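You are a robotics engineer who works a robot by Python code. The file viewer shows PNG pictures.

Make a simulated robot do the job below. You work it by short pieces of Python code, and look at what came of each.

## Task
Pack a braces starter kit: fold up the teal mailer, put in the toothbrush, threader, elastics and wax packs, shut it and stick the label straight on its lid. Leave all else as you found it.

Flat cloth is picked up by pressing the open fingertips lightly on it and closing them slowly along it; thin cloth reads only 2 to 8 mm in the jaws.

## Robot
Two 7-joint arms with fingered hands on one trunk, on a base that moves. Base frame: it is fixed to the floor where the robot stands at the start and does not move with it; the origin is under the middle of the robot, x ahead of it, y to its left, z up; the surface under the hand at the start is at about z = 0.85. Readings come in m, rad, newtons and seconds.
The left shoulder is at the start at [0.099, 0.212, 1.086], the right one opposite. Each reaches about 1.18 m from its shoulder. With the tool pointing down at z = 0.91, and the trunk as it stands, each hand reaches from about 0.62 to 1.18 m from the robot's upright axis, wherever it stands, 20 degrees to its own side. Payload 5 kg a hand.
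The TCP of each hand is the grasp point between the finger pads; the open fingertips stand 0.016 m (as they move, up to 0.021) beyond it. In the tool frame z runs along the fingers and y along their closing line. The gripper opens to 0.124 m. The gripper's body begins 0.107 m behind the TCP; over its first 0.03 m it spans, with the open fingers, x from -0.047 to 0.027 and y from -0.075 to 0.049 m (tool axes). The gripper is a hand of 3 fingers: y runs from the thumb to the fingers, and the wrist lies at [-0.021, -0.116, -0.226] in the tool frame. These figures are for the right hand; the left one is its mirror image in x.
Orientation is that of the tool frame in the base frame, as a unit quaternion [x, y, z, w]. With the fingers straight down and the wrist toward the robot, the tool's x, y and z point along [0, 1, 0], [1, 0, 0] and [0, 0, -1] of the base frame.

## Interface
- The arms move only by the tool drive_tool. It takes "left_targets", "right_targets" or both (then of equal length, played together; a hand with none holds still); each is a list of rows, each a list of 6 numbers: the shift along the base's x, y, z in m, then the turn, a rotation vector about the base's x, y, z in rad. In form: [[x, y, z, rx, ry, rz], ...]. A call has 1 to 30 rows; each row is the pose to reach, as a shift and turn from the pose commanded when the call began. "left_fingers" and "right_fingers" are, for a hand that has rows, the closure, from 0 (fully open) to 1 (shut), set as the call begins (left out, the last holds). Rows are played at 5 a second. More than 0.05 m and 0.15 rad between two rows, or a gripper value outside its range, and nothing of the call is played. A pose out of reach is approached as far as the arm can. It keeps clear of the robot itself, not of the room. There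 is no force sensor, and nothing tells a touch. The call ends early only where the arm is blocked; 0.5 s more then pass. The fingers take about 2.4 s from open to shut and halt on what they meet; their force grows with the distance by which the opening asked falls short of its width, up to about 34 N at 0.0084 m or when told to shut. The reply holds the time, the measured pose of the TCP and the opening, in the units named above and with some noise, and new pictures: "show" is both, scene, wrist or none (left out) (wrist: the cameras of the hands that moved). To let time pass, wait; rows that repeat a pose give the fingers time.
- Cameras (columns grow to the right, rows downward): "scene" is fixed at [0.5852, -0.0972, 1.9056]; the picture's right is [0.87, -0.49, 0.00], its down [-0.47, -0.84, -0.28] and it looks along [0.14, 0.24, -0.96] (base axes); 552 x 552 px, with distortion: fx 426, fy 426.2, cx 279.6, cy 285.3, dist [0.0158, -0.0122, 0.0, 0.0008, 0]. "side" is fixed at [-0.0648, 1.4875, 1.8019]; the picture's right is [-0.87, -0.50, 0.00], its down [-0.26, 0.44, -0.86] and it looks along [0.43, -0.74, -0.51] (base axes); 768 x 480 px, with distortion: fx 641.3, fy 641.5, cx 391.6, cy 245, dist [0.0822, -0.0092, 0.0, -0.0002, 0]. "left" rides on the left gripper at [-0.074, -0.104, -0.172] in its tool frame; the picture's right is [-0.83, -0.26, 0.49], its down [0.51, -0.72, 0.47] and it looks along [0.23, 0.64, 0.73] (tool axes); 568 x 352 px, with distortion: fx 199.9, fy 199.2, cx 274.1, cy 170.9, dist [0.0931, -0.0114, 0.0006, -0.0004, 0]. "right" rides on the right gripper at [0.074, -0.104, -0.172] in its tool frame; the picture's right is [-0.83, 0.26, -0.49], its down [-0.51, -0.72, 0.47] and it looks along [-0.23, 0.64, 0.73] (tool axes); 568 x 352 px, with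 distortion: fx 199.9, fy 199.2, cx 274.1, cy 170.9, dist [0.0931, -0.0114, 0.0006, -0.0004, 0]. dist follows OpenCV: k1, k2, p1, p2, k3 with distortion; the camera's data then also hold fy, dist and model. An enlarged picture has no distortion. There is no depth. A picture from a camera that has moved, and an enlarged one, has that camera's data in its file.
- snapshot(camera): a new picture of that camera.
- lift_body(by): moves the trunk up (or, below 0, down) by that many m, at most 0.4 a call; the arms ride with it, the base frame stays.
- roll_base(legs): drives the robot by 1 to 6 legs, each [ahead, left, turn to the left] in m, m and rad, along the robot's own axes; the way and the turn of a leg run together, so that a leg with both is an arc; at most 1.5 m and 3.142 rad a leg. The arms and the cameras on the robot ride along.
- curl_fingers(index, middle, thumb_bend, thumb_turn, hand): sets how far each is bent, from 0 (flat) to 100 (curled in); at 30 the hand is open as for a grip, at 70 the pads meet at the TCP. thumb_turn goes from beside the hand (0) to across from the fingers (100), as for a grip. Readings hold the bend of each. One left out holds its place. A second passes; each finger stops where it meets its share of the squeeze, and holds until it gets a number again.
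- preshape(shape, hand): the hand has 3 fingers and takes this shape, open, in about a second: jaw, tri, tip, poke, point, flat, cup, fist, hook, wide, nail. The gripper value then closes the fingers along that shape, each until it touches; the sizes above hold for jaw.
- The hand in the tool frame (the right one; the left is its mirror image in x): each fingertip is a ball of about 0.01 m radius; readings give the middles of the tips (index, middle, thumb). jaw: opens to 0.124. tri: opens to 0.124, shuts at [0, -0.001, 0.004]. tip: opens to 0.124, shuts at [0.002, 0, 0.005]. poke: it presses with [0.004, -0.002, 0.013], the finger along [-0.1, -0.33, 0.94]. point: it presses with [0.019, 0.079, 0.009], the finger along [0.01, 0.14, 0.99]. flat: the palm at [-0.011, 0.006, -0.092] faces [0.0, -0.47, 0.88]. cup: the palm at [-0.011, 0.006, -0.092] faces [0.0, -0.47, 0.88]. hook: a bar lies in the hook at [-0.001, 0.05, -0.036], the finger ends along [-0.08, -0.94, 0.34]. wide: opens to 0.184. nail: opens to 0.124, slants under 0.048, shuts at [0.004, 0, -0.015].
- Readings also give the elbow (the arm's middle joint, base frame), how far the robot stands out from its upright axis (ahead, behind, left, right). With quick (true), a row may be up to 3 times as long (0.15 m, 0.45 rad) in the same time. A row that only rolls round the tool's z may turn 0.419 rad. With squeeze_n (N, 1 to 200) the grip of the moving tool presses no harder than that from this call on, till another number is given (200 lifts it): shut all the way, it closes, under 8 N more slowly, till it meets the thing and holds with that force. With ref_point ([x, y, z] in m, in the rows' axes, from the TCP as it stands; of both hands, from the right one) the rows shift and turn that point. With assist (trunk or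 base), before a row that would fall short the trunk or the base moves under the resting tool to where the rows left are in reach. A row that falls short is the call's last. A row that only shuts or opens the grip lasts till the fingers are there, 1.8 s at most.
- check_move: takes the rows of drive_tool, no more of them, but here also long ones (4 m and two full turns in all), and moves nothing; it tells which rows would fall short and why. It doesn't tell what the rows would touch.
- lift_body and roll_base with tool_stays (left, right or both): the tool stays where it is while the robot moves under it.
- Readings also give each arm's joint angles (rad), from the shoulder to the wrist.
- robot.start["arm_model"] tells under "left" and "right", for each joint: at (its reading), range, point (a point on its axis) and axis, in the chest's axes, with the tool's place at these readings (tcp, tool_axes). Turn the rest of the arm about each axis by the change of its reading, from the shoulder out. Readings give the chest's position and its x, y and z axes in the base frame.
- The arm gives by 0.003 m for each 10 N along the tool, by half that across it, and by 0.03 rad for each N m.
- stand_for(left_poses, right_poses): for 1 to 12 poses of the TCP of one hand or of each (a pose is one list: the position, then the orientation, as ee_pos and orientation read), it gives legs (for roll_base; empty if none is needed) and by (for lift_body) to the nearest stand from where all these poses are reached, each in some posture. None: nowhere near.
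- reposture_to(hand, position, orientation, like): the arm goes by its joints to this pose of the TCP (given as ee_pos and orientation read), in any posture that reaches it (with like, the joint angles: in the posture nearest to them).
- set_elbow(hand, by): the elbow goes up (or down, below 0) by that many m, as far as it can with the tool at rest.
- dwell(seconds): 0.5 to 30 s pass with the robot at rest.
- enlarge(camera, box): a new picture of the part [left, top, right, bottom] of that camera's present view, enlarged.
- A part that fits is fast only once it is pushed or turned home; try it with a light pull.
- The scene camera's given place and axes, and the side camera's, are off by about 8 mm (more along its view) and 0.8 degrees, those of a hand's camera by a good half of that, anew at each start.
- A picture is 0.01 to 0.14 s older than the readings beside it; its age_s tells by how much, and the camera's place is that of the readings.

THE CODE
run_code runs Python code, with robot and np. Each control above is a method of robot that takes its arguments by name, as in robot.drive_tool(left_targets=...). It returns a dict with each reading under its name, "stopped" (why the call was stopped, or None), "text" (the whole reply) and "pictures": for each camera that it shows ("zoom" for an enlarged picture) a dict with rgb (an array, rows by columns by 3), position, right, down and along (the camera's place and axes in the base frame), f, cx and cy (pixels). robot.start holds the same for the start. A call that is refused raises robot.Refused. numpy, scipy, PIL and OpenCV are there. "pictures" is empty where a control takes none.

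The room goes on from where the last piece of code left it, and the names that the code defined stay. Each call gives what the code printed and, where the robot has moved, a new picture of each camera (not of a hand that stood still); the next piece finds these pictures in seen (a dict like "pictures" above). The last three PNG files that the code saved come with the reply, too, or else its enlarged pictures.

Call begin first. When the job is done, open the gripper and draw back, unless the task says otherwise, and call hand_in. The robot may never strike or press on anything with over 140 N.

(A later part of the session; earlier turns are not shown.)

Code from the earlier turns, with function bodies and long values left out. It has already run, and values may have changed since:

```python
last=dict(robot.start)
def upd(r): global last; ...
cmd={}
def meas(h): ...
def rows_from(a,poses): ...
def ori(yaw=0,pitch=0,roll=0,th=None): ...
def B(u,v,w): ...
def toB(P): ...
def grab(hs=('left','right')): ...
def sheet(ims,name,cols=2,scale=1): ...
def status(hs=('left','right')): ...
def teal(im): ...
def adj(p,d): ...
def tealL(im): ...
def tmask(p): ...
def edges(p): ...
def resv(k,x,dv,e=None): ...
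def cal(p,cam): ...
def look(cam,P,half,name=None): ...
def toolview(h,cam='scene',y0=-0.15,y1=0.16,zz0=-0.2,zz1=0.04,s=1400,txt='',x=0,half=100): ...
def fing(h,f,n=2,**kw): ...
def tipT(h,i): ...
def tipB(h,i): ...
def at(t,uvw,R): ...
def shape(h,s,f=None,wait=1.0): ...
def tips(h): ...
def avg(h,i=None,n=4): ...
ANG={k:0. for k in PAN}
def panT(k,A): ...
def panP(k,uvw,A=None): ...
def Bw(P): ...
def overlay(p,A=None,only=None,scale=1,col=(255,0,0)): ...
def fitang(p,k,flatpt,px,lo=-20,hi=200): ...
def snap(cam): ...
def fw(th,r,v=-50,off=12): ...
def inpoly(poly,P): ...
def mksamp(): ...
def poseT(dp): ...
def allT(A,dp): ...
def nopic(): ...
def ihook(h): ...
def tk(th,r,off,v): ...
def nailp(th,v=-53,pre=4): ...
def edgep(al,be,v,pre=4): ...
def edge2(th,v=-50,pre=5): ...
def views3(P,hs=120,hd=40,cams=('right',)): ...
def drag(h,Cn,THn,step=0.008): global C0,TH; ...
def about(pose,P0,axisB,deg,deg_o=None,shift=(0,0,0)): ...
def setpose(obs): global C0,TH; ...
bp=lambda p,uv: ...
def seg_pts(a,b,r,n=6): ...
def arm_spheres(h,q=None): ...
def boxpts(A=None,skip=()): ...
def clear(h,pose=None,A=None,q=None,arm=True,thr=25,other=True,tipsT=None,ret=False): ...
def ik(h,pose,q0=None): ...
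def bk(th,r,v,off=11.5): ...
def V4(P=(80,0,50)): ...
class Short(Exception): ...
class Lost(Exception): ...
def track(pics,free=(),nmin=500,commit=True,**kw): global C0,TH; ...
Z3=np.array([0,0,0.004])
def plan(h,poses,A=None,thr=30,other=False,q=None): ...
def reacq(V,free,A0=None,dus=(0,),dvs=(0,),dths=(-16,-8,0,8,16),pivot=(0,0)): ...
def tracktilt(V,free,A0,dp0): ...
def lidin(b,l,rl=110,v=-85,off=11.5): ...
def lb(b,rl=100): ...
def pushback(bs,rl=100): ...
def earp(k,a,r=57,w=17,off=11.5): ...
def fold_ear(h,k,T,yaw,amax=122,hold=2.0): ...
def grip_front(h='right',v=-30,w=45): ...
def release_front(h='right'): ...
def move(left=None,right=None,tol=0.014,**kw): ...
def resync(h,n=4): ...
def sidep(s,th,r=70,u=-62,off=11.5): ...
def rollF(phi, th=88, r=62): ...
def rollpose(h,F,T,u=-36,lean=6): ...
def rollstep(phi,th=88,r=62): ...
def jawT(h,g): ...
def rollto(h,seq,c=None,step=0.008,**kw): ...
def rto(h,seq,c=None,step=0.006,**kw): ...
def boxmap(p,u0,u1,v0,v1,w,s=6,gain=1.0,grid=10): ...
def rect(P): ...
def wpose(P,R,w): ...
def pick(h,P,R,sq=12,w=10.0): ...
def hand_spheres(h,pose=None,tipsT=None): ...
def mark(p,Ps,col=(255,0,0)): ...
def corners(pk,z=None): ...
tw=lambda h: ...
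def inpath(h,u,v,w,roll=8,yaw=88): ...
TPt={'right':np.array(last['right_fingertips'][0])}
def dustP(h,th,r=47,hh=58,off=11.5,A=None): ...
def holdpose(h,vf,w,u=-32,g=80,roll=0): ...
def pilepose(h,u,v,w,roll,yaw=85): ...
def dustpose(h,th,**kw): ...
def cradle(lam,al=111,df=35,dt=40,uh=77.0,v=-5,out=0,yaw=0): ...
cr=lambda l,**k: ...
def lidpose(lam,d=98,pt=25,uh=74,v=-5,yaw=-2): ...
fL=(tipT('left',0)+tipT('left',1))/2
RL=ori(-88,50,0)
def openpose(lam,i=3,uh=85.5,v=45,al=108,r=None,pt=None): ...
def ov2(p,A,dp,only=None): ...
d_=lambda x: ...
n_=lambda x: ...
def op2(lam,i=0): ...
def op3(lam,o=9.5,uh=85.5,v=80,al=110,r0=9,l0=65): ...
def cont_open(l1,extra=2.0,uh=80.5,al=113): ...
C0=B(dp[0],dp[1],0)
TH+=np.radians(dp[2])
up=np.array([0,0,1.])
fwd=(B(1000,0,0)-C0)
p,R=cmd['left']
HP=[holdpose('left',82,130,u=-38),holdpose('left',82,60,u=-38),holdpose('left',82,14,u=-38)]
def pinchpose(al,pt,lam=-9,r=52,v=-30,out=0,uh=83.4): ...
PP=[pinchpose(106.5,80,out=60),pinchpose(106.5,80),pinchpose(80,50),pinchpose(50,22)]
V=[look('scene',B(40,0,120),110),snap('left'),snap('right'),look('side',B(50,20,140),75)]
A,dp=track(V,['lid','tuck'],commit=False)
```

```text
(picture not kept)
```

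```python
ANG.update(lid=-4,tuck=106)
move(right=pinchpose(106,82,lam=-7.5,r=50),step=0.008,hold=1); tips('right')
fing('right',1.0,6,squeeze_n=15); tips('right'); print(last['right_finger_gap'])
V=[look('scene',B(40,0,120),110),snap('left'),snap('right'),look('side',B(50,20,140),75)]
A,dp=track(V,['lid','tuck'],commit=False); Z=[V[2],V[3]]
move(right=[pinchpose(a,a-26,lam=-7.5,r=50) for a in np.linspace(102,75,6)],step=0.005,rstep=0.05,hold=1); tips('right'); status(['left'])
V=[look('scene',B(40,0,120),110),snap('left'),snap('right'),look('side',B(50,20,160),75)]
A,dp=track(V,['lid','tuck'],commit=False,A0=dict(ANG,tuck=76))
sheet(Z+[ov2(v,A,dp,['lid','tuck','front','back']) for v in (V[0],V[3])],'v.png',2); nopic()
```

```text
R B [ 50.2 -30.  223.1] err [ 1.  -0.  -0.5] rot [-0.003  0.002 -0.002] gap 0.0381 q [ 1.64  0.59 -1.84  1.92 -0.98 -1.54  1.95] elbow [-314. -446.  292.]
right tips [[59.1, -20.4, 250.4], [59.8, -44.8, 251.2], [50.3, -30.2, 192.5]] bend [57.0, 57.0, 58.0, 100.0]
right tips [[56.0, -21.7, 232.6], [55.7, -47.4, 233.9], [50.6, -31.1, 214.3]] bend [70.0, 70.0, 71.0, 100.0]
0.0008
dp [-0.8  1.9 -0.1  0.   0.   0. ] {'lid': (-3.2, 0.1), 'tuck': (104.5, 0.2)} n 439 med 0.4
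R B [ 52.9 -30.3 253.4] err [-0.5 -0.3  1.2] rot [-0.001 -0.008 -0.003] gap 0.0007 q [ 1.81  0.65 -1.69  2.1  -0.18 -1.37  1.68] elbow [-310. -471.  368.]
right tips [[63.4, -20.9, 256.7], [63.8, -46.6, 257.9], [48.9, -30.2, 244.2]] bend [70.0, 70.0, 70.0, 100.0]
L B [-38.9 121.6  22.1] err [-0.9  0.1  6.6] rot [-0.013  0.004  0.003] gap 0.0601 q [ 1.42  0.83 -1.2   1.72  1.58 -1.13 -0.74] elbow [-312.  549.  266.]
dp [-0.6  0.7 -0.1  0.   0.   0. ] {'lid': (-3.9, 0.1), 'tuck': (73.7, 0.2)} n 572 med 0.48
at 1488 s; pictures: scene, right, side, v.png, n.png
```

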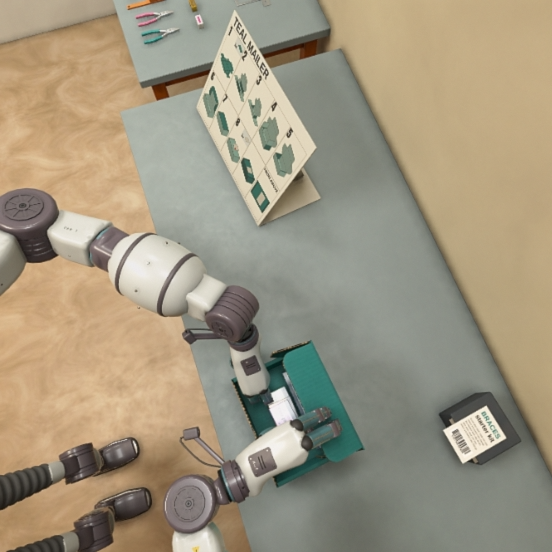

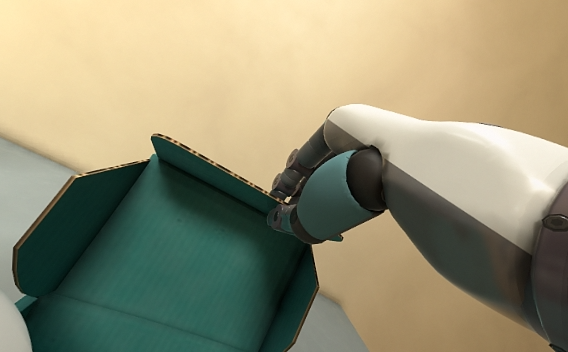

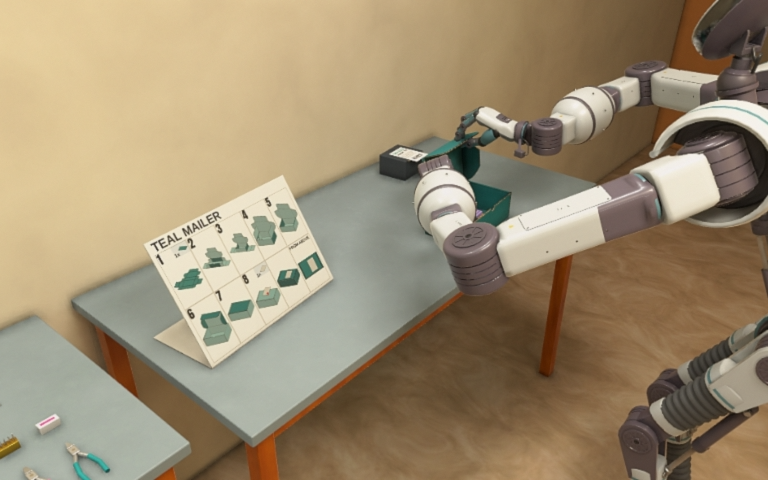

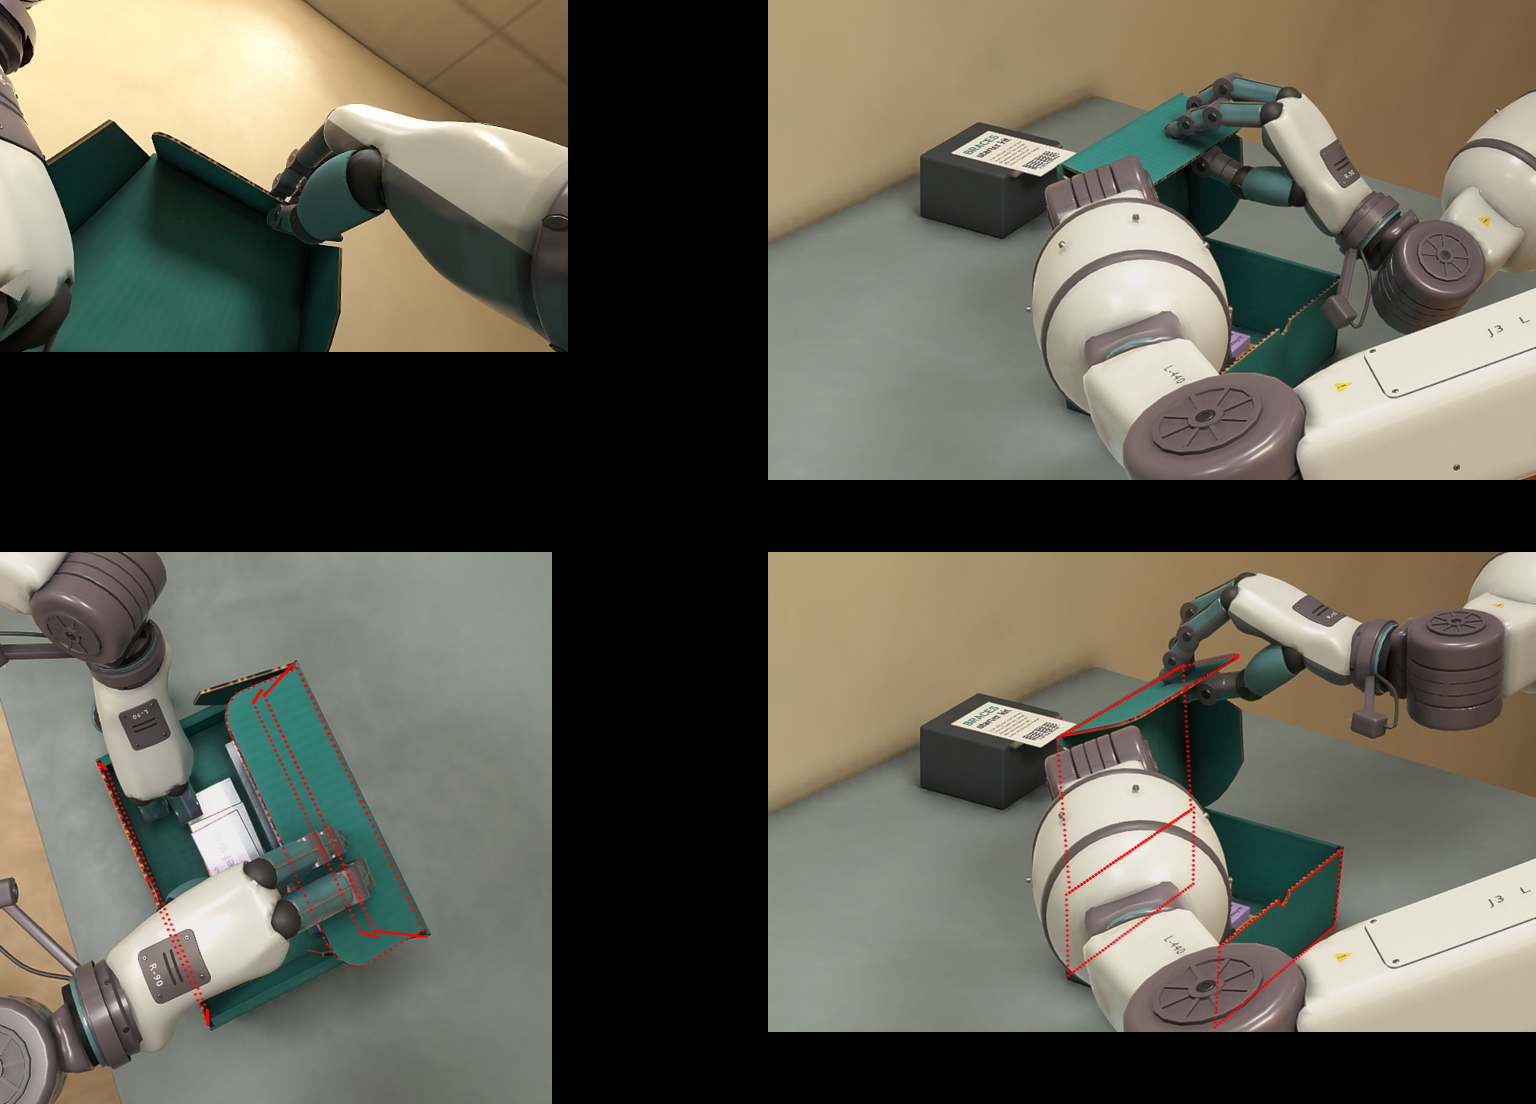

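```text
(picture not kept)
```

```python
move(right=[pinchpose(a,a-26,lam=-7.5,r=50) for a in np.linspace(70,52,5)],step=0.005,rstep=0.05,hold=1); tips('right')
V=[look('scene',B(40,0,120),110),snap('right'),look('side',B(50,20,160),75)]
A,dp=track(V,['lid','tuck'],commit=False,A0=dict(ANG,tuck=50)); Z=[ov2(V[2],A,dp,['lid','tuck'])]
upd(robot.dwell(seconds=10))
move(right=[pinchpose(a,a-18,lam=-7.5,r=50) for a in np.linspace(56,68,4)],step=0.005,rstep=0.05,hold=1,quiet=True)
fing('right',0.66,6,squeeze_n=200)
move(right=pinchpose(68,50,lam=-7.5,r=50,out=60),step=0.01,hold=2,quiet=True)
V=[look('scene',B(40,0,120),110),snap('left'),snap('right'),look('side',B(50,20,160),75)]
A,dp=track(V,['lid','tuck','dustR','dustL'],commit=False,A0=dict(ANG,tuck=68))
sheet(Z+[ov2(v,A,dp,['lid','tuck','front','back','dustR']) for v in (V[3],V[0],V[2])],'v.png',2); nopic()
```

```text
R B [ 66.2 -29.6 271.6] err [0.4 0.4 1.9] rot [-0.004 -0.002  0.001] gap 0.0006 q [ 1.96  0.63 -1.59  2.    0.46 -1.3   1.45] elbow [-298. -463.  431.]
right tips [[76.0, -19.8, 271.1], [78.3, -44.6, 271.3], [58.9, -28.4, 264.0]] bend [70.0, 70.0, 70.0, 100.0]
dp [0.  0.2 0.3 0.  0.  0. ] {'lid': (-3.3, 0.1), 'tuck': (48.7, 0.3)} n 389 med 0.5
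dp [ 0.  -0.2  0.5  0.   0.   0. ] {'lid': (-4.0, 0.1), 'tuck': (69.1, 0.2), 'dustR': (104.1, 0.2), 'dustL': (79.8, 0.2)} n 618 med 0.39
at 1509 s; pictures: scene, right, side, v.png, n.png
```

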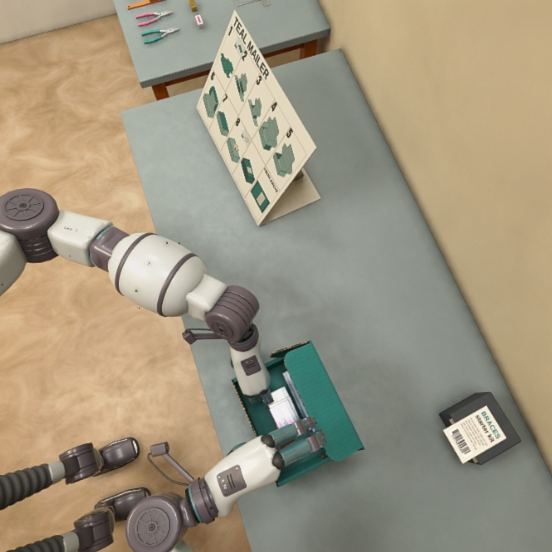

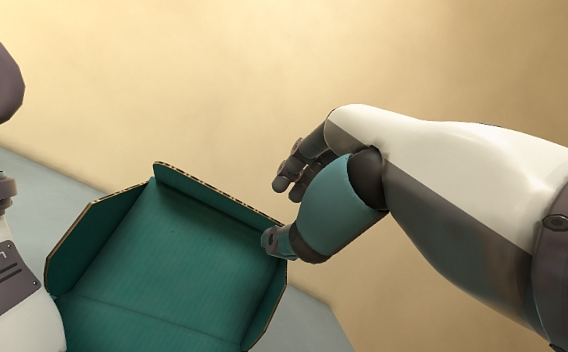

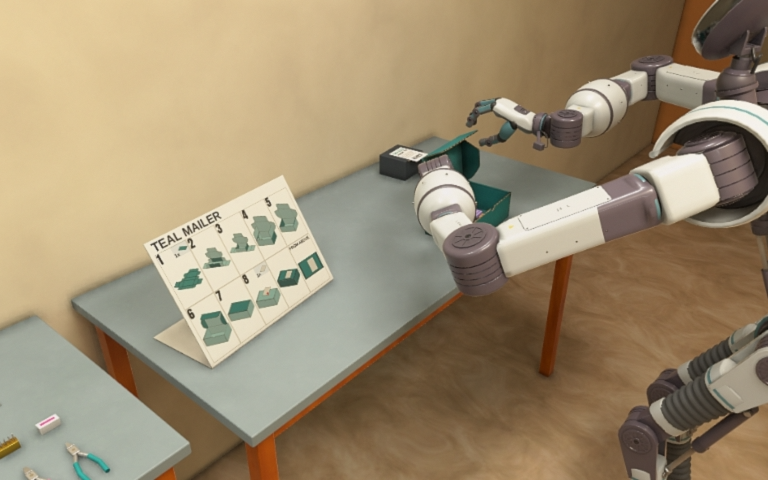

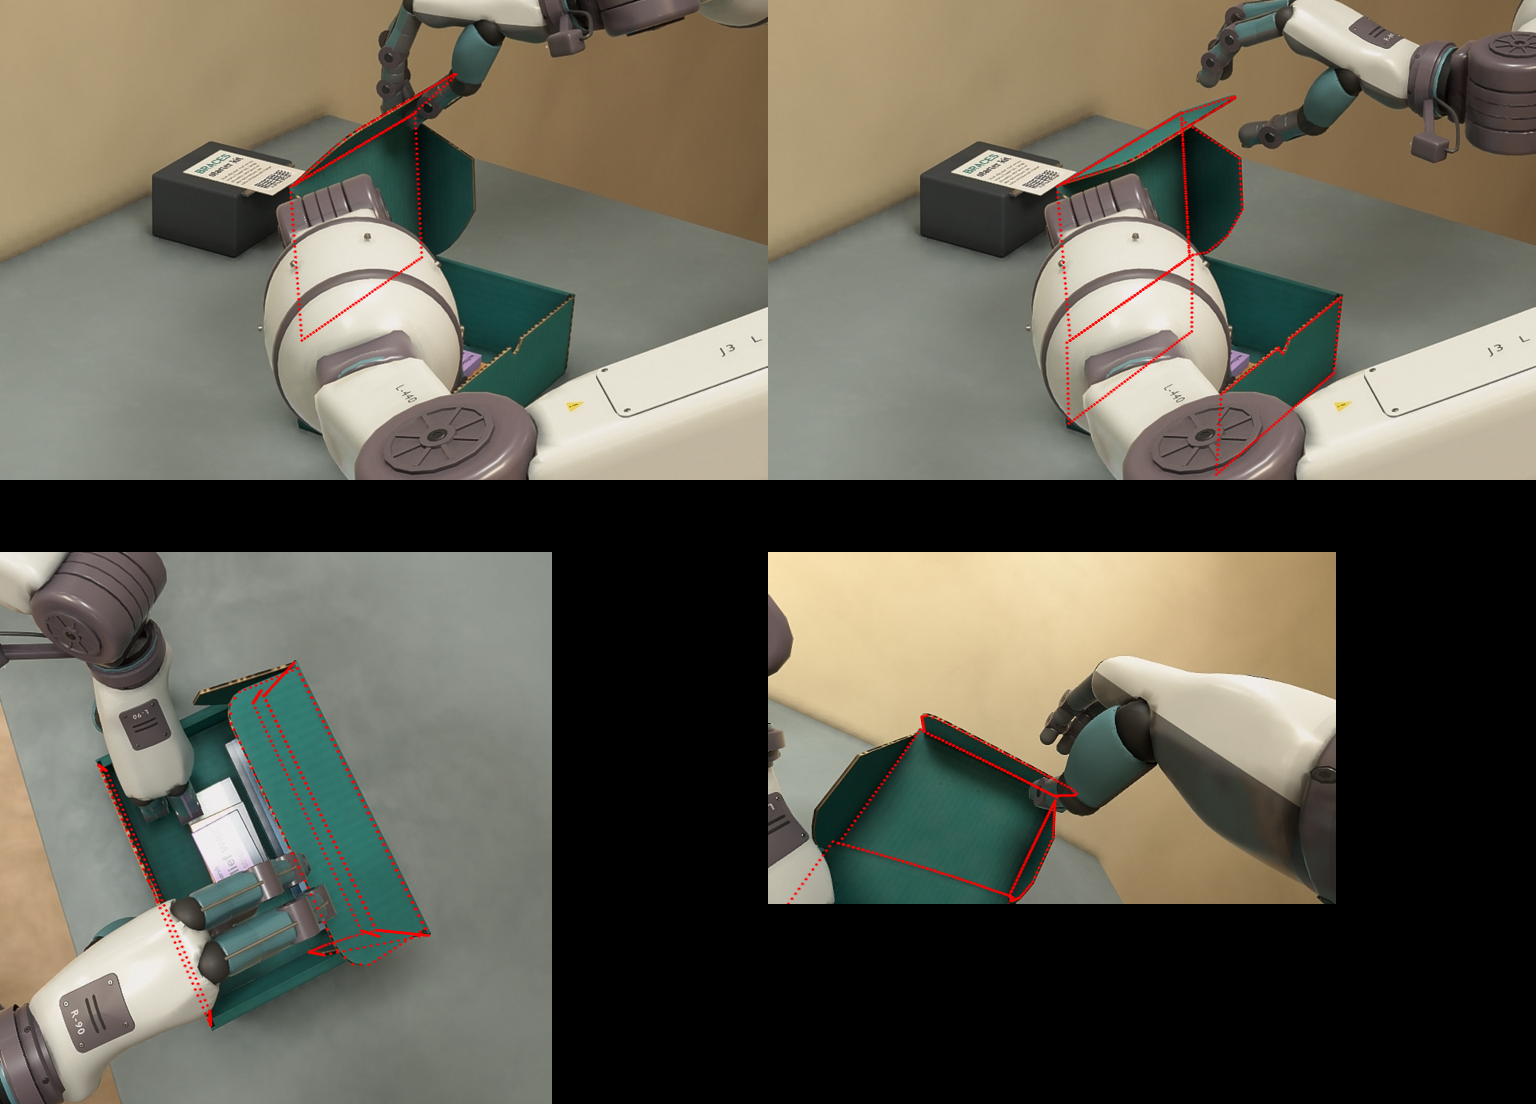

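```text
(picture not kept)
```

```python
C0=B(dp[0],dp[1],0); TH+=np.radians(dp[2]); ANG.update(A)
move(right=at(Z3,(-90,-80,230),ori(-10,45,0)),quiet=True)
shape('right','point',None)
def undust(th,r=55,yaw=-18,off=-11.5): return at(TPt['right'],dustP('right',th,r=r,hh=85,off=off),ori(yaw,42,0))
P0=dustP('right',104,r=55,hh=85,off=-22); print(P0)
Wp=[at(TPt['right'],P0+[-55,5,5],ori(-18,42,0)),at(TPt['right'],P0,ori(-18,42,0)),undust(100),undust(85),undust(66)]
plan('right',Wp,A=[ANG,ANG,dict(ANG,dustR=100),dict(ANG,dustR=85),dict(ANG,dustR=66)],thr=30,other=True)
```

```text
[ 46.8089 -75.6478 174.881 ]
0 [ 1.62  0.61 -1.77  2.24 -0.23 -1.86  1.76] 0.0 right clear: index-dustR:28
1 [ 1.64  0.61 -1.74  2.12 -0.2  -1.75  1.77] 0.0 right clear: index-dustR:7
2 [ 1.64  0.64 -1.75  2.14 -0.2  -1.74  1.77] 0.0 right clear: index-dustR:-1 thumb-dustR:25
3 [ 1.64  0.67 -1.75  2.16 -0.21 -1.72  1.77] 0.0 right clear: index-dustR:0
4 [ 1.64  0.71 -1.75  2.17 -0.21 -1.69  1.78] 0.0 right clear: index-dustR:1
at 1513 s; pictures: scene, right, side
```

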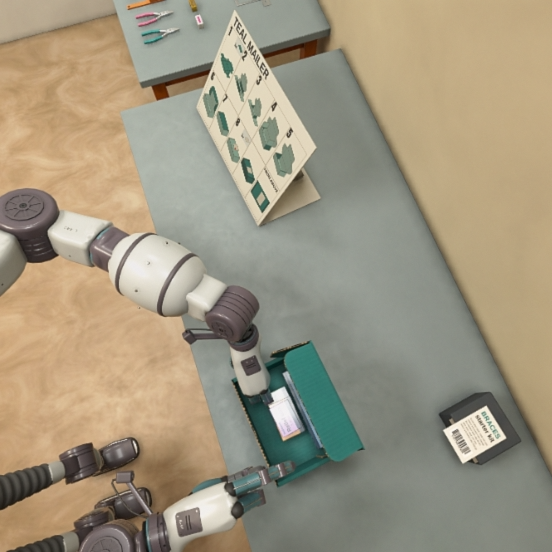

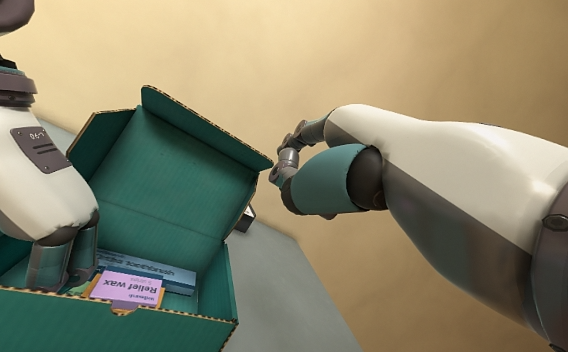

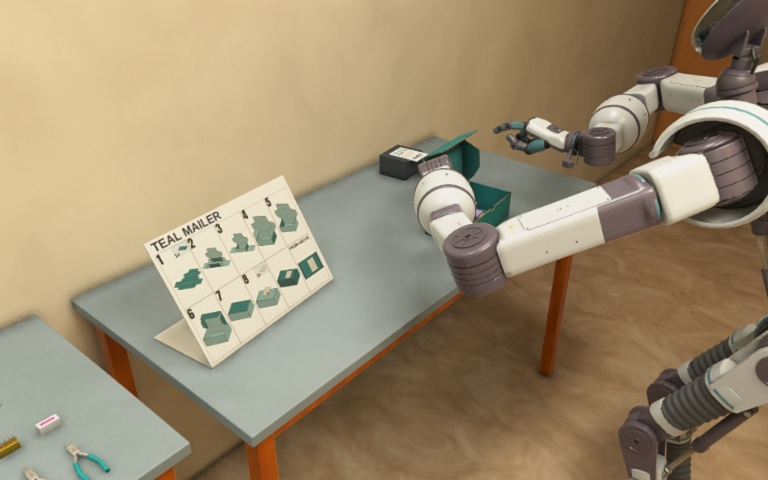

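```python
move(right=Wp[0],step=0.015,quiet=True); move(right=Wp[1],step=0.008,hold=1,quiet=True)
move(right=[undust(t) for t in (102,94,86,78,72,66)],step=0.004,hold=1); status(['left'])
V=[look('scene',B(40,0,120),110),snap('left'),snap('right'),look('side',B(50,20,160),75)]
A,dp=track(V,['lid','tuck','dustR'],commit=False,A0=dict(ANG,dustR=67)); Z=[ov2(V[0],A,dp,['lid','dustR'])]
upd(robot.dwell(seconds=10))
move(right=[undust(t) for t in (75,85,95,104)],step=0.005,quiet=True); move(right=Wp[0],step=0.01,hold=1,quiet=True)
V=[look('scene',B(40,0,120),110),snap('left'),snap('right'),look('side',B(50,20,160),75)]
A,dp=track(V,['lid','tuck','dustR','dustL'],commit=False,A0=dict(ANG,dustR=85),dp0=dp)
sheet(Z+[ov2(v,A,dp,['lid','tuck','front','back','dustR']) for v in (V[3],V[0],V[2])],'v.png',2); nopic()
```

```text
R B [ -20.  -123.1  122.2] err [ 0.9 -0.6 -2. ] rot [-0.004 -0.005  0.002] gap 0.0001 q [ 1.64  0.71 -1.76  2.16 -0.22 -1.69  1.78] elbow [-352. -490.  307.]
L B [-36.3 120.1  20.7] err [ 0.7 -1.9  5.2] rot [-0.015  0.002  0.003] gap 0.0597 q [ 1.42  0.84 -1.2   1.73  1.58 -1.13 -0.74] elbow [-305.  549.  266.]
dp [ 0.   2.  -0.1  0.   0.   0. ] {'lid': (-2.8, 0.1), 'tuck': (69.5, 0.2), 'dustR': (60.0, 0.3)} n 533 med 0.36
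dp [ 0.2  1.9 -0.1  0.   0.   0. ] {'lid': (-4.9, 0.1), 'tuck': (66.4, 0.2), 'dustR': (71.2, 0.3), 'dustL': (82.0, 0.2)} n 674 med 0.41
at 1534 s; pictures: scene, right, side, v.png, n.png
```

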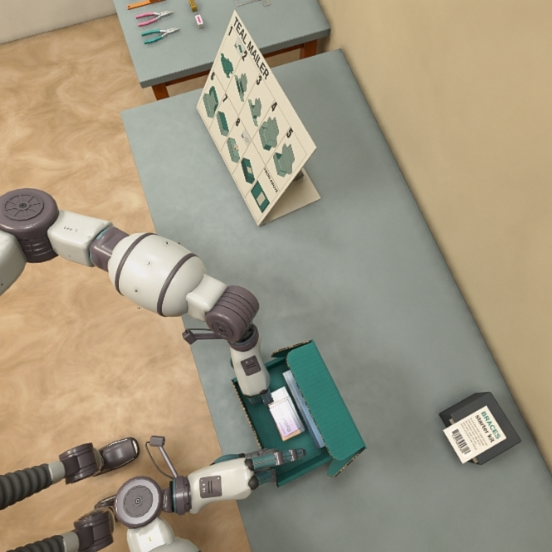

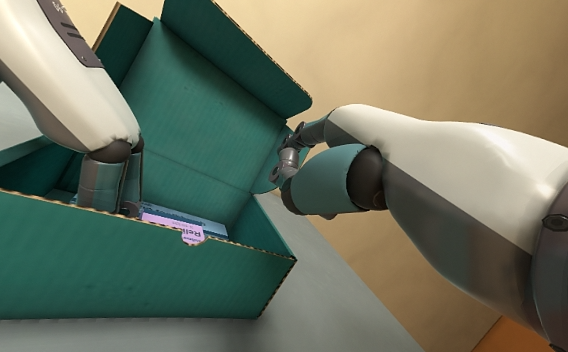

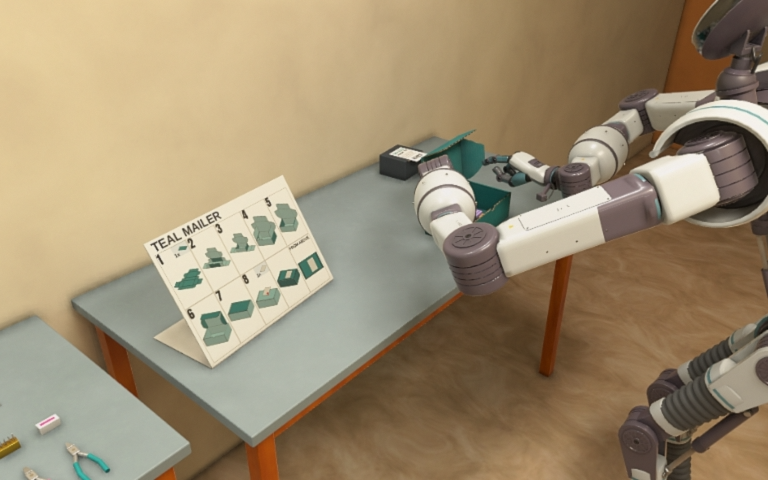

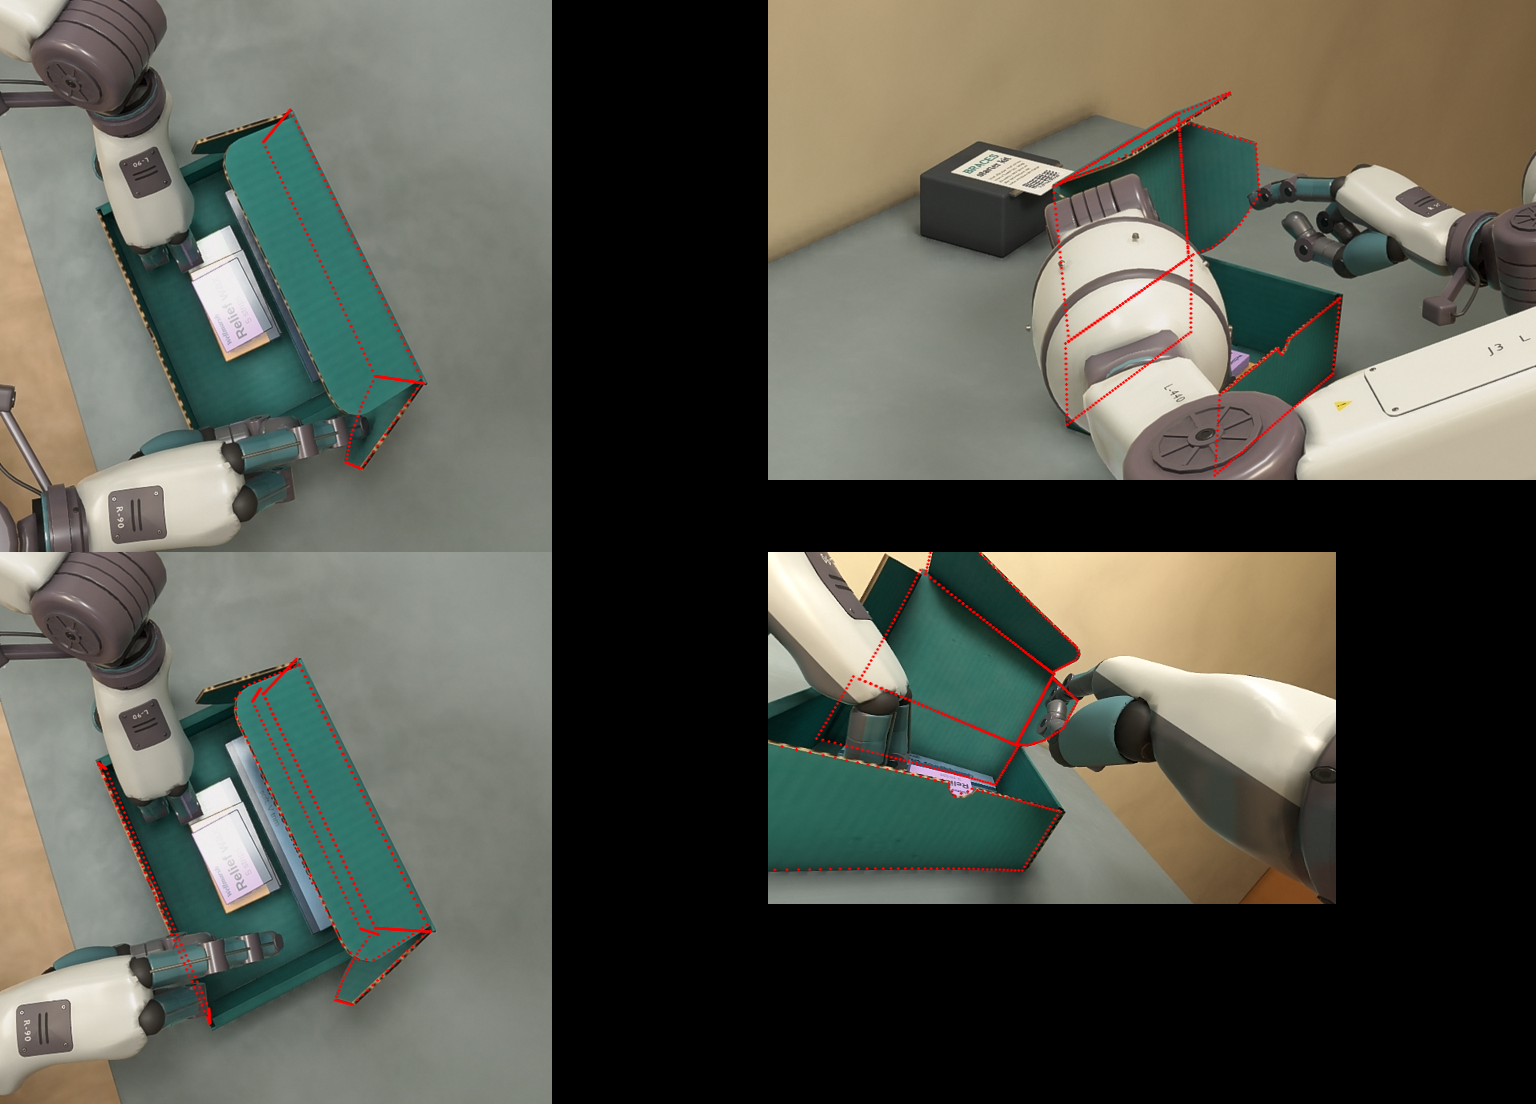

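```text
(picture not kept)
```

```python
C0=B(dp[0],dp[1],0); TH+=np.radians(dp[2]); ANG.update(A)
def redust(th,r=55,yaw=45,off=11.5): return at(TPt['right'],dustP('right',th,r=r,hh=85,off=off),ori(yaw,42,0))
P0=dustP('right',70,r=55,hh=85,off=30); print(P0)
Wq=[at(TPt['right'],(-25,-110,180),ori(0,42,0)),at(TPt['right'],(-10,-175,180),ori(30,42,0)),at(TPt['right'],P0,ori(45,42,0)),redust(72),redust(85),redust(100)]
plan('right',Wq,A=[ANG,ANG,ANG,dict(ANG,dustR=72),dict(ANG,dustR=85),dict(ANG,dustR=100)],thr=30,other=True)
print(robot.check_move(right_targets=rows_from(cmd['right'],Wq))['text'][:200])
```

```text
[  54.8324 -157.3019  174.4928]
0 [ 1.68  0.93 -1.86  2.34 -0.35 -1.36  1.77] 0.0 right clear: 
1 [ 1.62  1.25 -1.69  2.09 -0.75 -0.3   2.07] 0.0 right clear: 
2 [ 1.31  1.07 -1.19  1.76 -0.55  0.23  1.75] 0.0 right clear: index-dustR:20
3 [ 1.34  1.07 -1.24  1.8  -0.57  0.18  1.77] 0.0 right clear: index-dustR:0 thumb-dustR:29
4 [ 1.36  1.07 -1.27  1.82 -0.57  0.15  1.78] 0.0 right clear: index-dustR:0
5 [ 1.39  1.06 -1.31  1.84 -0.58  0.11  1.8 ] 0.0 right clear: index-dustR:0
every row is in reach
right fingertips at the last pose, as now bent (base frame): [[0.632, -0.233, 1.027], [0.569, -0.33, 1.021], [0.589, -0.264, 1.025]]
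at 1534 s; pictures: scene, side
```

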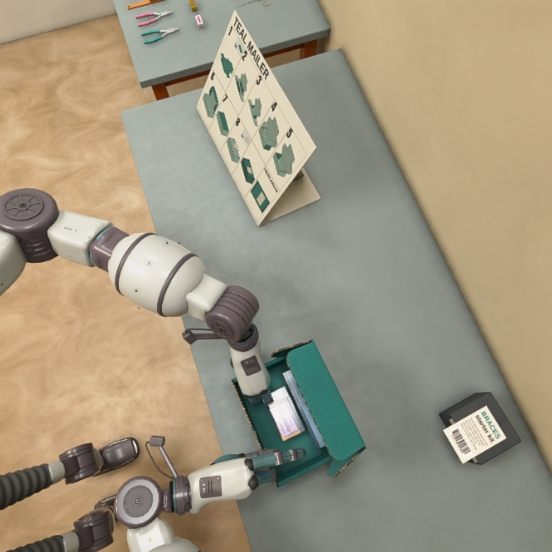

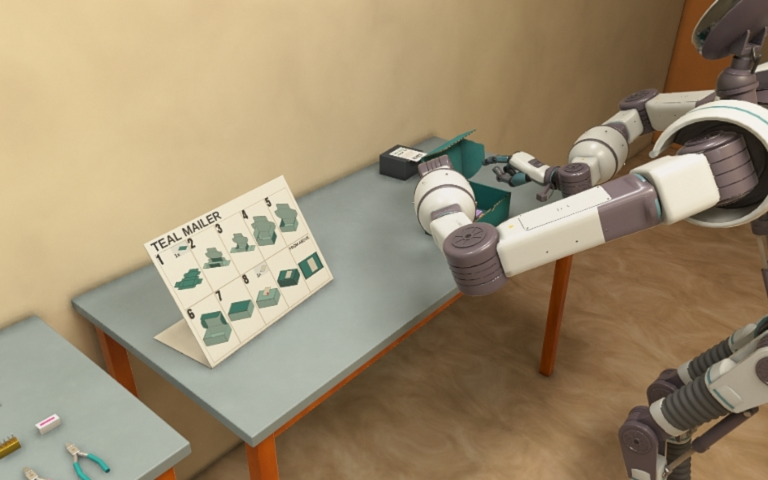

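```python
move(right=Wq[:2],step=0.015,rstep=0.08,quiet=True); move(right=Wq[2],step=0.008,rstep=0.06,hold=1,quiet=True)
def fold_dust(th,t=6):
    global A,dp,V,Z
    move(right=[redust(x) for x in np.linspace(72,th,6)],step=0.004,hold=1); status(['left'])
    V=[look('scene',B(40,0,120),110),snap('right'),look('side',B(50,20,160),75)]
    A,dp=track(V,['lid','tuck','dustR'],commit=False,A0=dict(ANG,dustR=th)); Z=[ov2(V[0],A,dp,['lid','dustR'])]
    upd(robot.dwell(seconds=t))
    move(right=[redust(x) for x in np.linspace(th,72,4)]+[Wq[2]],step=0.006,hold=1,quiet=True)
    V=[look('scene',B(40,0,120),110),snap('left'),snap('right'),look('side',B(50,20,160),75)]
    A,dp=track(V,['lid','tuck','dustR','dustL'],commit=False,A0=dict(ANG,dustR=83),dp0=dp)
    sheet(Z+[ov2(v,A,dp,['lid','tuck','front','back','dustR']) for v in (V[3],V[0],V[2])],'v.png',2); nopic()
fold_dust(97)
```

```text
R B [  13.2 -168.9  123.6] err [ 0.2  0.5 -1.5] rot [-0.003  0.001 -0.009] gap 0.0001 q [ 1.12  1.   -0.95  1.84 -1.25  0.25  2.36] elbow [-519. -575.  234.]
L B [-37.2 118.4  21.1] err [ 0.2 -1.6  5.6] rot [-0.015  0.002  0.003] gap 0.0596 q [ 1.42  0.83 -1.2   1.72  1.58 -1.13 -0.74] elbow [-311.  549.  266.]
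dp [ 0.4 -1.5  0.1  0.   0.   0. ] {'lid': (-1.8, 0.1), 'tuck': (69.0, 0.2), 'dustR': (101.7, 0.2)} n 641 med 0.5
dp [ 0.  -0.3  0.1  0.   0.   0. ] {'lid': (-2.9, 0.1), 'tuck': (68.9, 0.2), 'dustR': (83.4, 0.2), 'dustL': (82.3, 0.3)} n 823 med 0.44
at 1552 s; pictures: scene, right, side, v.png, n.png
```

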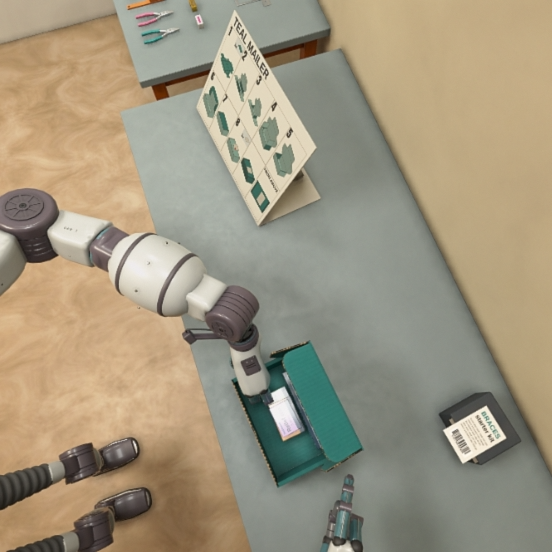

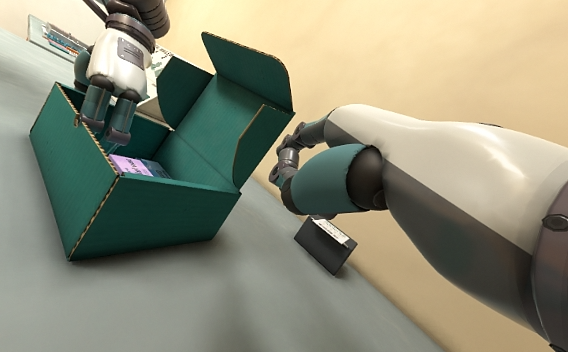

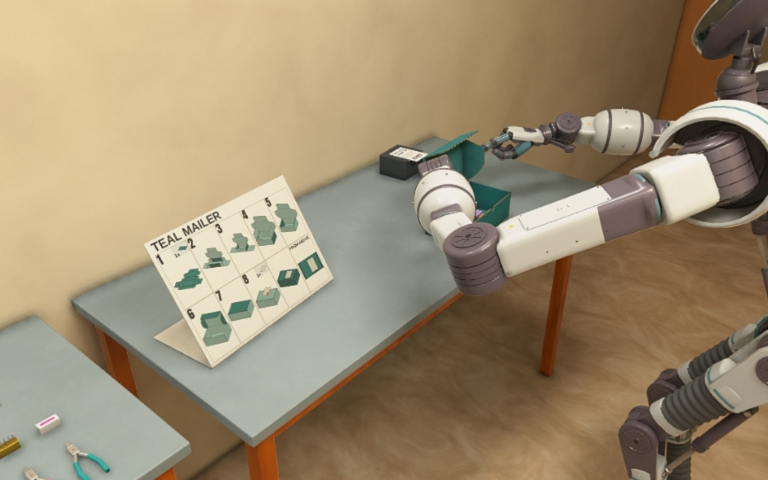

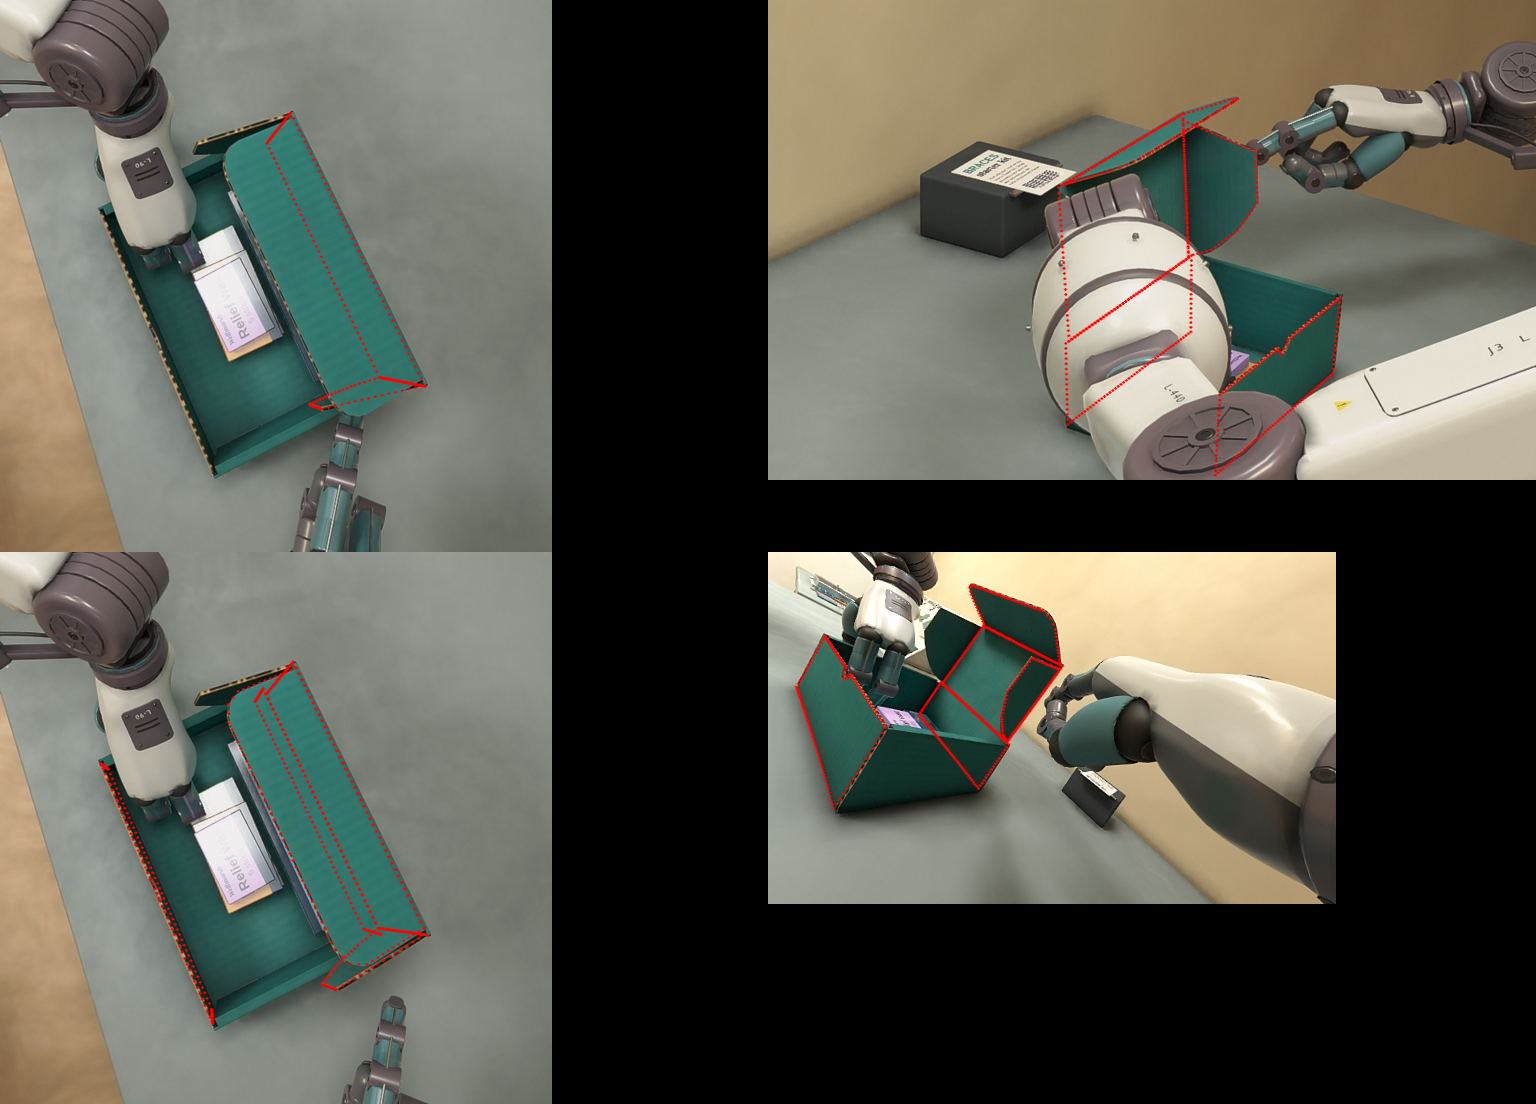

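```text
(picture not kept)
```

```python
C0=B(dp[0],dp[1],0); TH+=np.radians(dp[2]); ANG.update(A)
move(right=[Wq[1],Wq[0],at(Z3,(-110,-70,270),ori(0,30,0))],step=0.02,rstep=0.08,quiet=True)
move(left=[holdpose('left',82,20,u=-38)],step=0.004,quiet=True)
move(left=[holdpose('left',82,120,u=-38),at(Z3,(-30,230,150),ori(-90,15,0))],step=0.015,quiet=True)
shape('left','point',None); shape('right','jaw',0.3)
RB=ori(-98,30,0)
WL=[at(TPt['left'],(20,200,120),ori(-92,25,0)),at(TPt['left'],(105,190,70),RB),at(TPt['left'],(103,88,18),RB),at(TPt['left'],(92,88,17),RB)]
plan('left',WL,thr=45,other=False)
print(robot.check_move(left_targets=rows_from(cmd['left'],WL))['text'][:200])
for lam,al in((-6,69),(-6,88),(20,90),(45,95),(58,100),(66,98)):
    ps,g,pt,F,T=cradle(lam,al,df=35,dt=48,uh=80,v=55); print(lam,al,round(g,1),round(pt,1),np.round(F),np.round(T),end=' ')
    q,e,er=ik('right',ps,None); print(np.round(q,2),round(e,1),end=' ')
    clear('right',ps,dict(ANG,back=89,lid=lam+1,tuck=al),q=q,thr=15,other=WL[-1],tipsT=[np.array([0.009,g/2000,0.004]),np.array([-0.016,g/2000,0.005]),np.array([0,-g/2000,0.003])])
status()
```

```text
0 [ 1.27  0.93 -0.88  1.33  2.23 -1.29 -1.42] 0.0 left clear: 
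1 [ 1.44  0.6  -0.92  0.67  2.21 -1.59 -1.73] 0.0 left clear: drum-card:-16 wrist-card:6
2 [ 1.39  0.49 -0.94  0.69  2.19 -1.45 -1.72] 0.0 left clear: index-table:8 thumb-table:12 index-back:13 index-ebL:19 index-base:20 thumb-ebL:21 thumb-sideL:21 index-sideL:22 thumb-back:24 index-lid:25 middle-table:25 index-dustL:26 index-inL:26 thumb-base:28 thumb-inL:31 index-topL:34
3 [ 1.36  0.53 -0.94  0.77  2.19 -1.42 -1.7 ] 0.0 left clear: index-back:2 index-table:7 index-ebL:8 index-base:11 index-sideL:11 thumb-table:11 thumb-sideL:13 thumb-ebL:14 index-inL:15 index-lid:17 thumb-back:17 index-dustL:18 thumb-base:21 thumb-inL:22 middle-table:24 index-topL:25
every row is in reach
left fingertips at the last pose, as now bent (base frame): [[0.698, -0.04, 0.869], [0.754, 0.061, 0.886], [0.705, 0.011, 0.876]]
-6 69 81.8 -56.3 [103. 195.] [ 58. 263.] [ 1.9  -0.14 -1.14  0.42  1.29 -1.99  0.47] 0.0 right clear: thumb-tuck:-1 middle-lid:0 index-lid:1
-6 88 76.2 -45.2 [103. 195.] [ 49. 249.] [ 1.85  0.04 -1.2   0.86  1.33 -1.88  0.68] 0.0 right clear: thumb-tuck:-1 middle-lid:0 index-lid:1
20 90 75.5 -18.0 [ 52. 194.] [-19. 217.] [ 1.9   0.35 -1.43  1.6   1.21 -1.55  1.12] 0.0 right clear: thumb-tuck:-2 middle-lid:0 index-lid:1
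45 95 73.7 10.0 [  9. 172.] [-64. 159.] [ 1.93  0.47 -1.67  2.03  0.66 -1.43  1.57] 0.0 right clear: thumb-tuck:-2 middle-lid:0 index-lid:1
58 100 71.7 26.0 [ -9. 154.] [-74. 122.] [ 1.85  0.47 -1.79  2.14  0.23 -1.52  1.74] 0.0 right clear: thumb-tuck:-2 middle-lid:0 index-lid:1
66 98 72.5 32.8 [-18. 141.] [-79. 101.] [ 1.8   0.46 -1.85  2.16  0.04 -1.58  1.79] 0.0 right clear: thumb-tuck:-2 middle-lid:0 index-lid:1 thumb-front:6
L B [-32.  231.1 153.8] err [-2.   0.  -0.1] rot [-0.001 -0.001 -0.002] gap 0.1189 q [ 1.35  1.08 -0.95  1.72  2.07 -1.16 -1.07] elbow [-384.  635.  310.]
R B [-110.2  -70.6  272.5] err [ 1.8 -0.6 -1. ] rot [-0.002 -0.     0.003] gap 0.0859 q [ 2.03  0.82 -1.72  2.48  0.35 -1.52  1.65] elbow [-363. -530.  456.]
at 1570 s; pictures: scene, right, left, side
```

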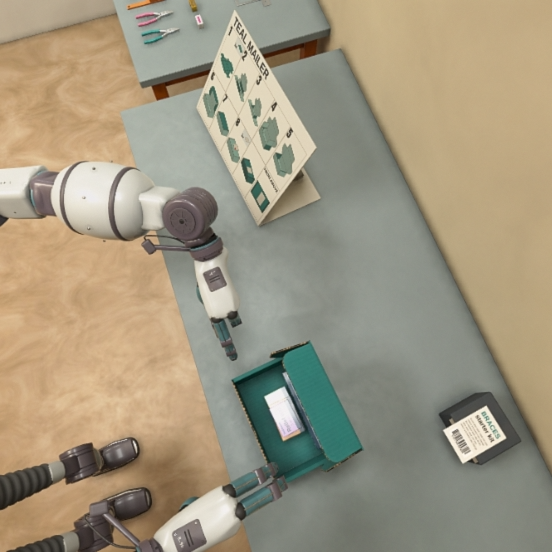

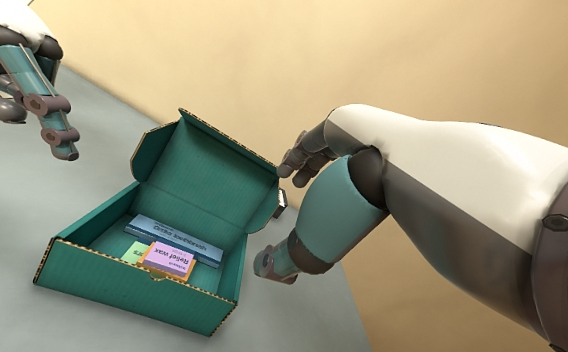

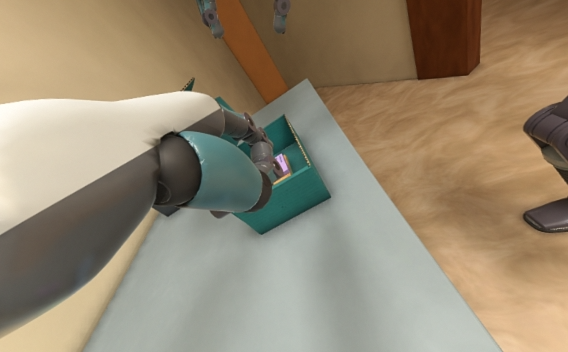

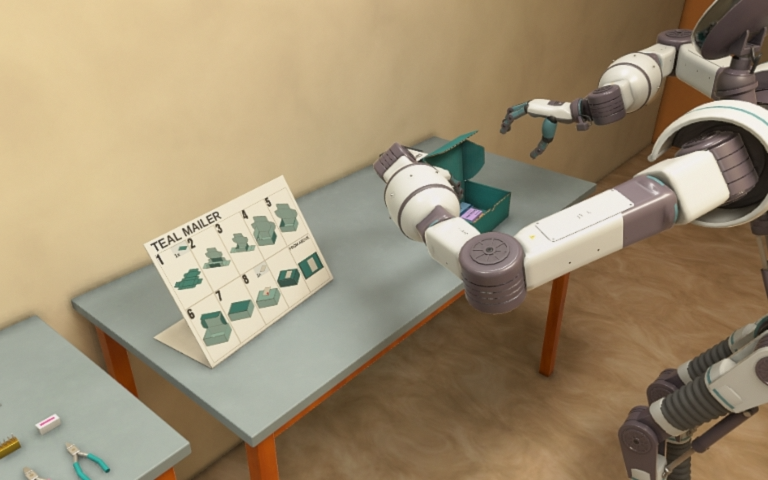

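```python
shape('left','jaw',0.7)
V=[look('scene',B(40,0,120),110),snap('left'),snap('right'),look('side',B(50,20,160),75)]
A,dp=track(V,['lid','tuck','dustR','dustL','sideL','front','back'],commit=True)
RL=ori(-88,50,0)
Wp=[at(fL,(-42,150,140),RL),at(fL,(-42,123.2,108),RL),at(fL,(-42,122.8,88),RL)]
plan('left',Wp[:2],thr=25,other=True)
move(left=Wp[:2],step=0.012,rstep=0.08,hold=1); tips('left')
Z=[look('scene',B(-42,120,90),35)]
move(left=at(fL,(-42,123,97),RL),step=0.003,hold=1,quiet=True); move(left=Wp[2],step=0.002,hold=1); tips('left')
Z+=[look('scene',B(-42,120,90),35),look('side',B(-20,100,100),45),look('right',B(-42,120,90),50)]
sheet(Z,'v.png',2); nopic()
```

```text
dp [-0.3 -0.6  0.2  0.   0.   0. ] {'lid': (-5.0, 0.6), 'tuck': (70.1, 0.3), 'dustR': (83.9, 0.2), 'dustL': (81.7, 0.2), 'sideL': (87.0, 0.3), 'front': (89.8, 0.1), 'back': (87.7, 0.4)} n 764 med 0.58
0 [ 0.89  0.94 -0.6   1.64  2.52 -1.03 -1.51] 0.0 left clear: 
1 [ 0.88  0.88 -0.63  1.62  2.49 -1.01 -1.54] 0.0 left clear: index-topL:9 middle-topL:10 index-inL:11 index-sideL:11 middle-inL:11 middle-sideL:11 index-efL:18 middle-efL:19 index-front:25
L B [-47.  143.1  90. ] err [-1.3 -1.8  1.1] rot [ 0.001  0.003 -0.003] gap 0.0379 q [ 0.87  0.87 -0.61  1.62  2.46 -1.02 -1.52] elbow [-428.  586.  161.]
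left tips [[-54.1, 120.8, 108.0], [-30.0, 120.5, 108.1], [-48.0, 160.0, 64.9]] bend [58.0, 58.0, 57.0, 100.0]
L B [-45.5 144.   73.3] err [ 0.2 -0.5  4.4] rot [-0.008 -0.    -0.002] gap 0.0398 q [ 0.85  0.85 -0.6   1.59  2.46 -1.03 -1.56] elbow [-436.  581.  153.]
left tips [[-52.6, 121.9, 91.4], [-28.7, 122.6, 92.5], [-46.4, 160.7, 48.0]] bend [58.0, 57.0, 57.0, 100.0]
at 1581 s; pictures: scene, left, side, v.png, n.png
```

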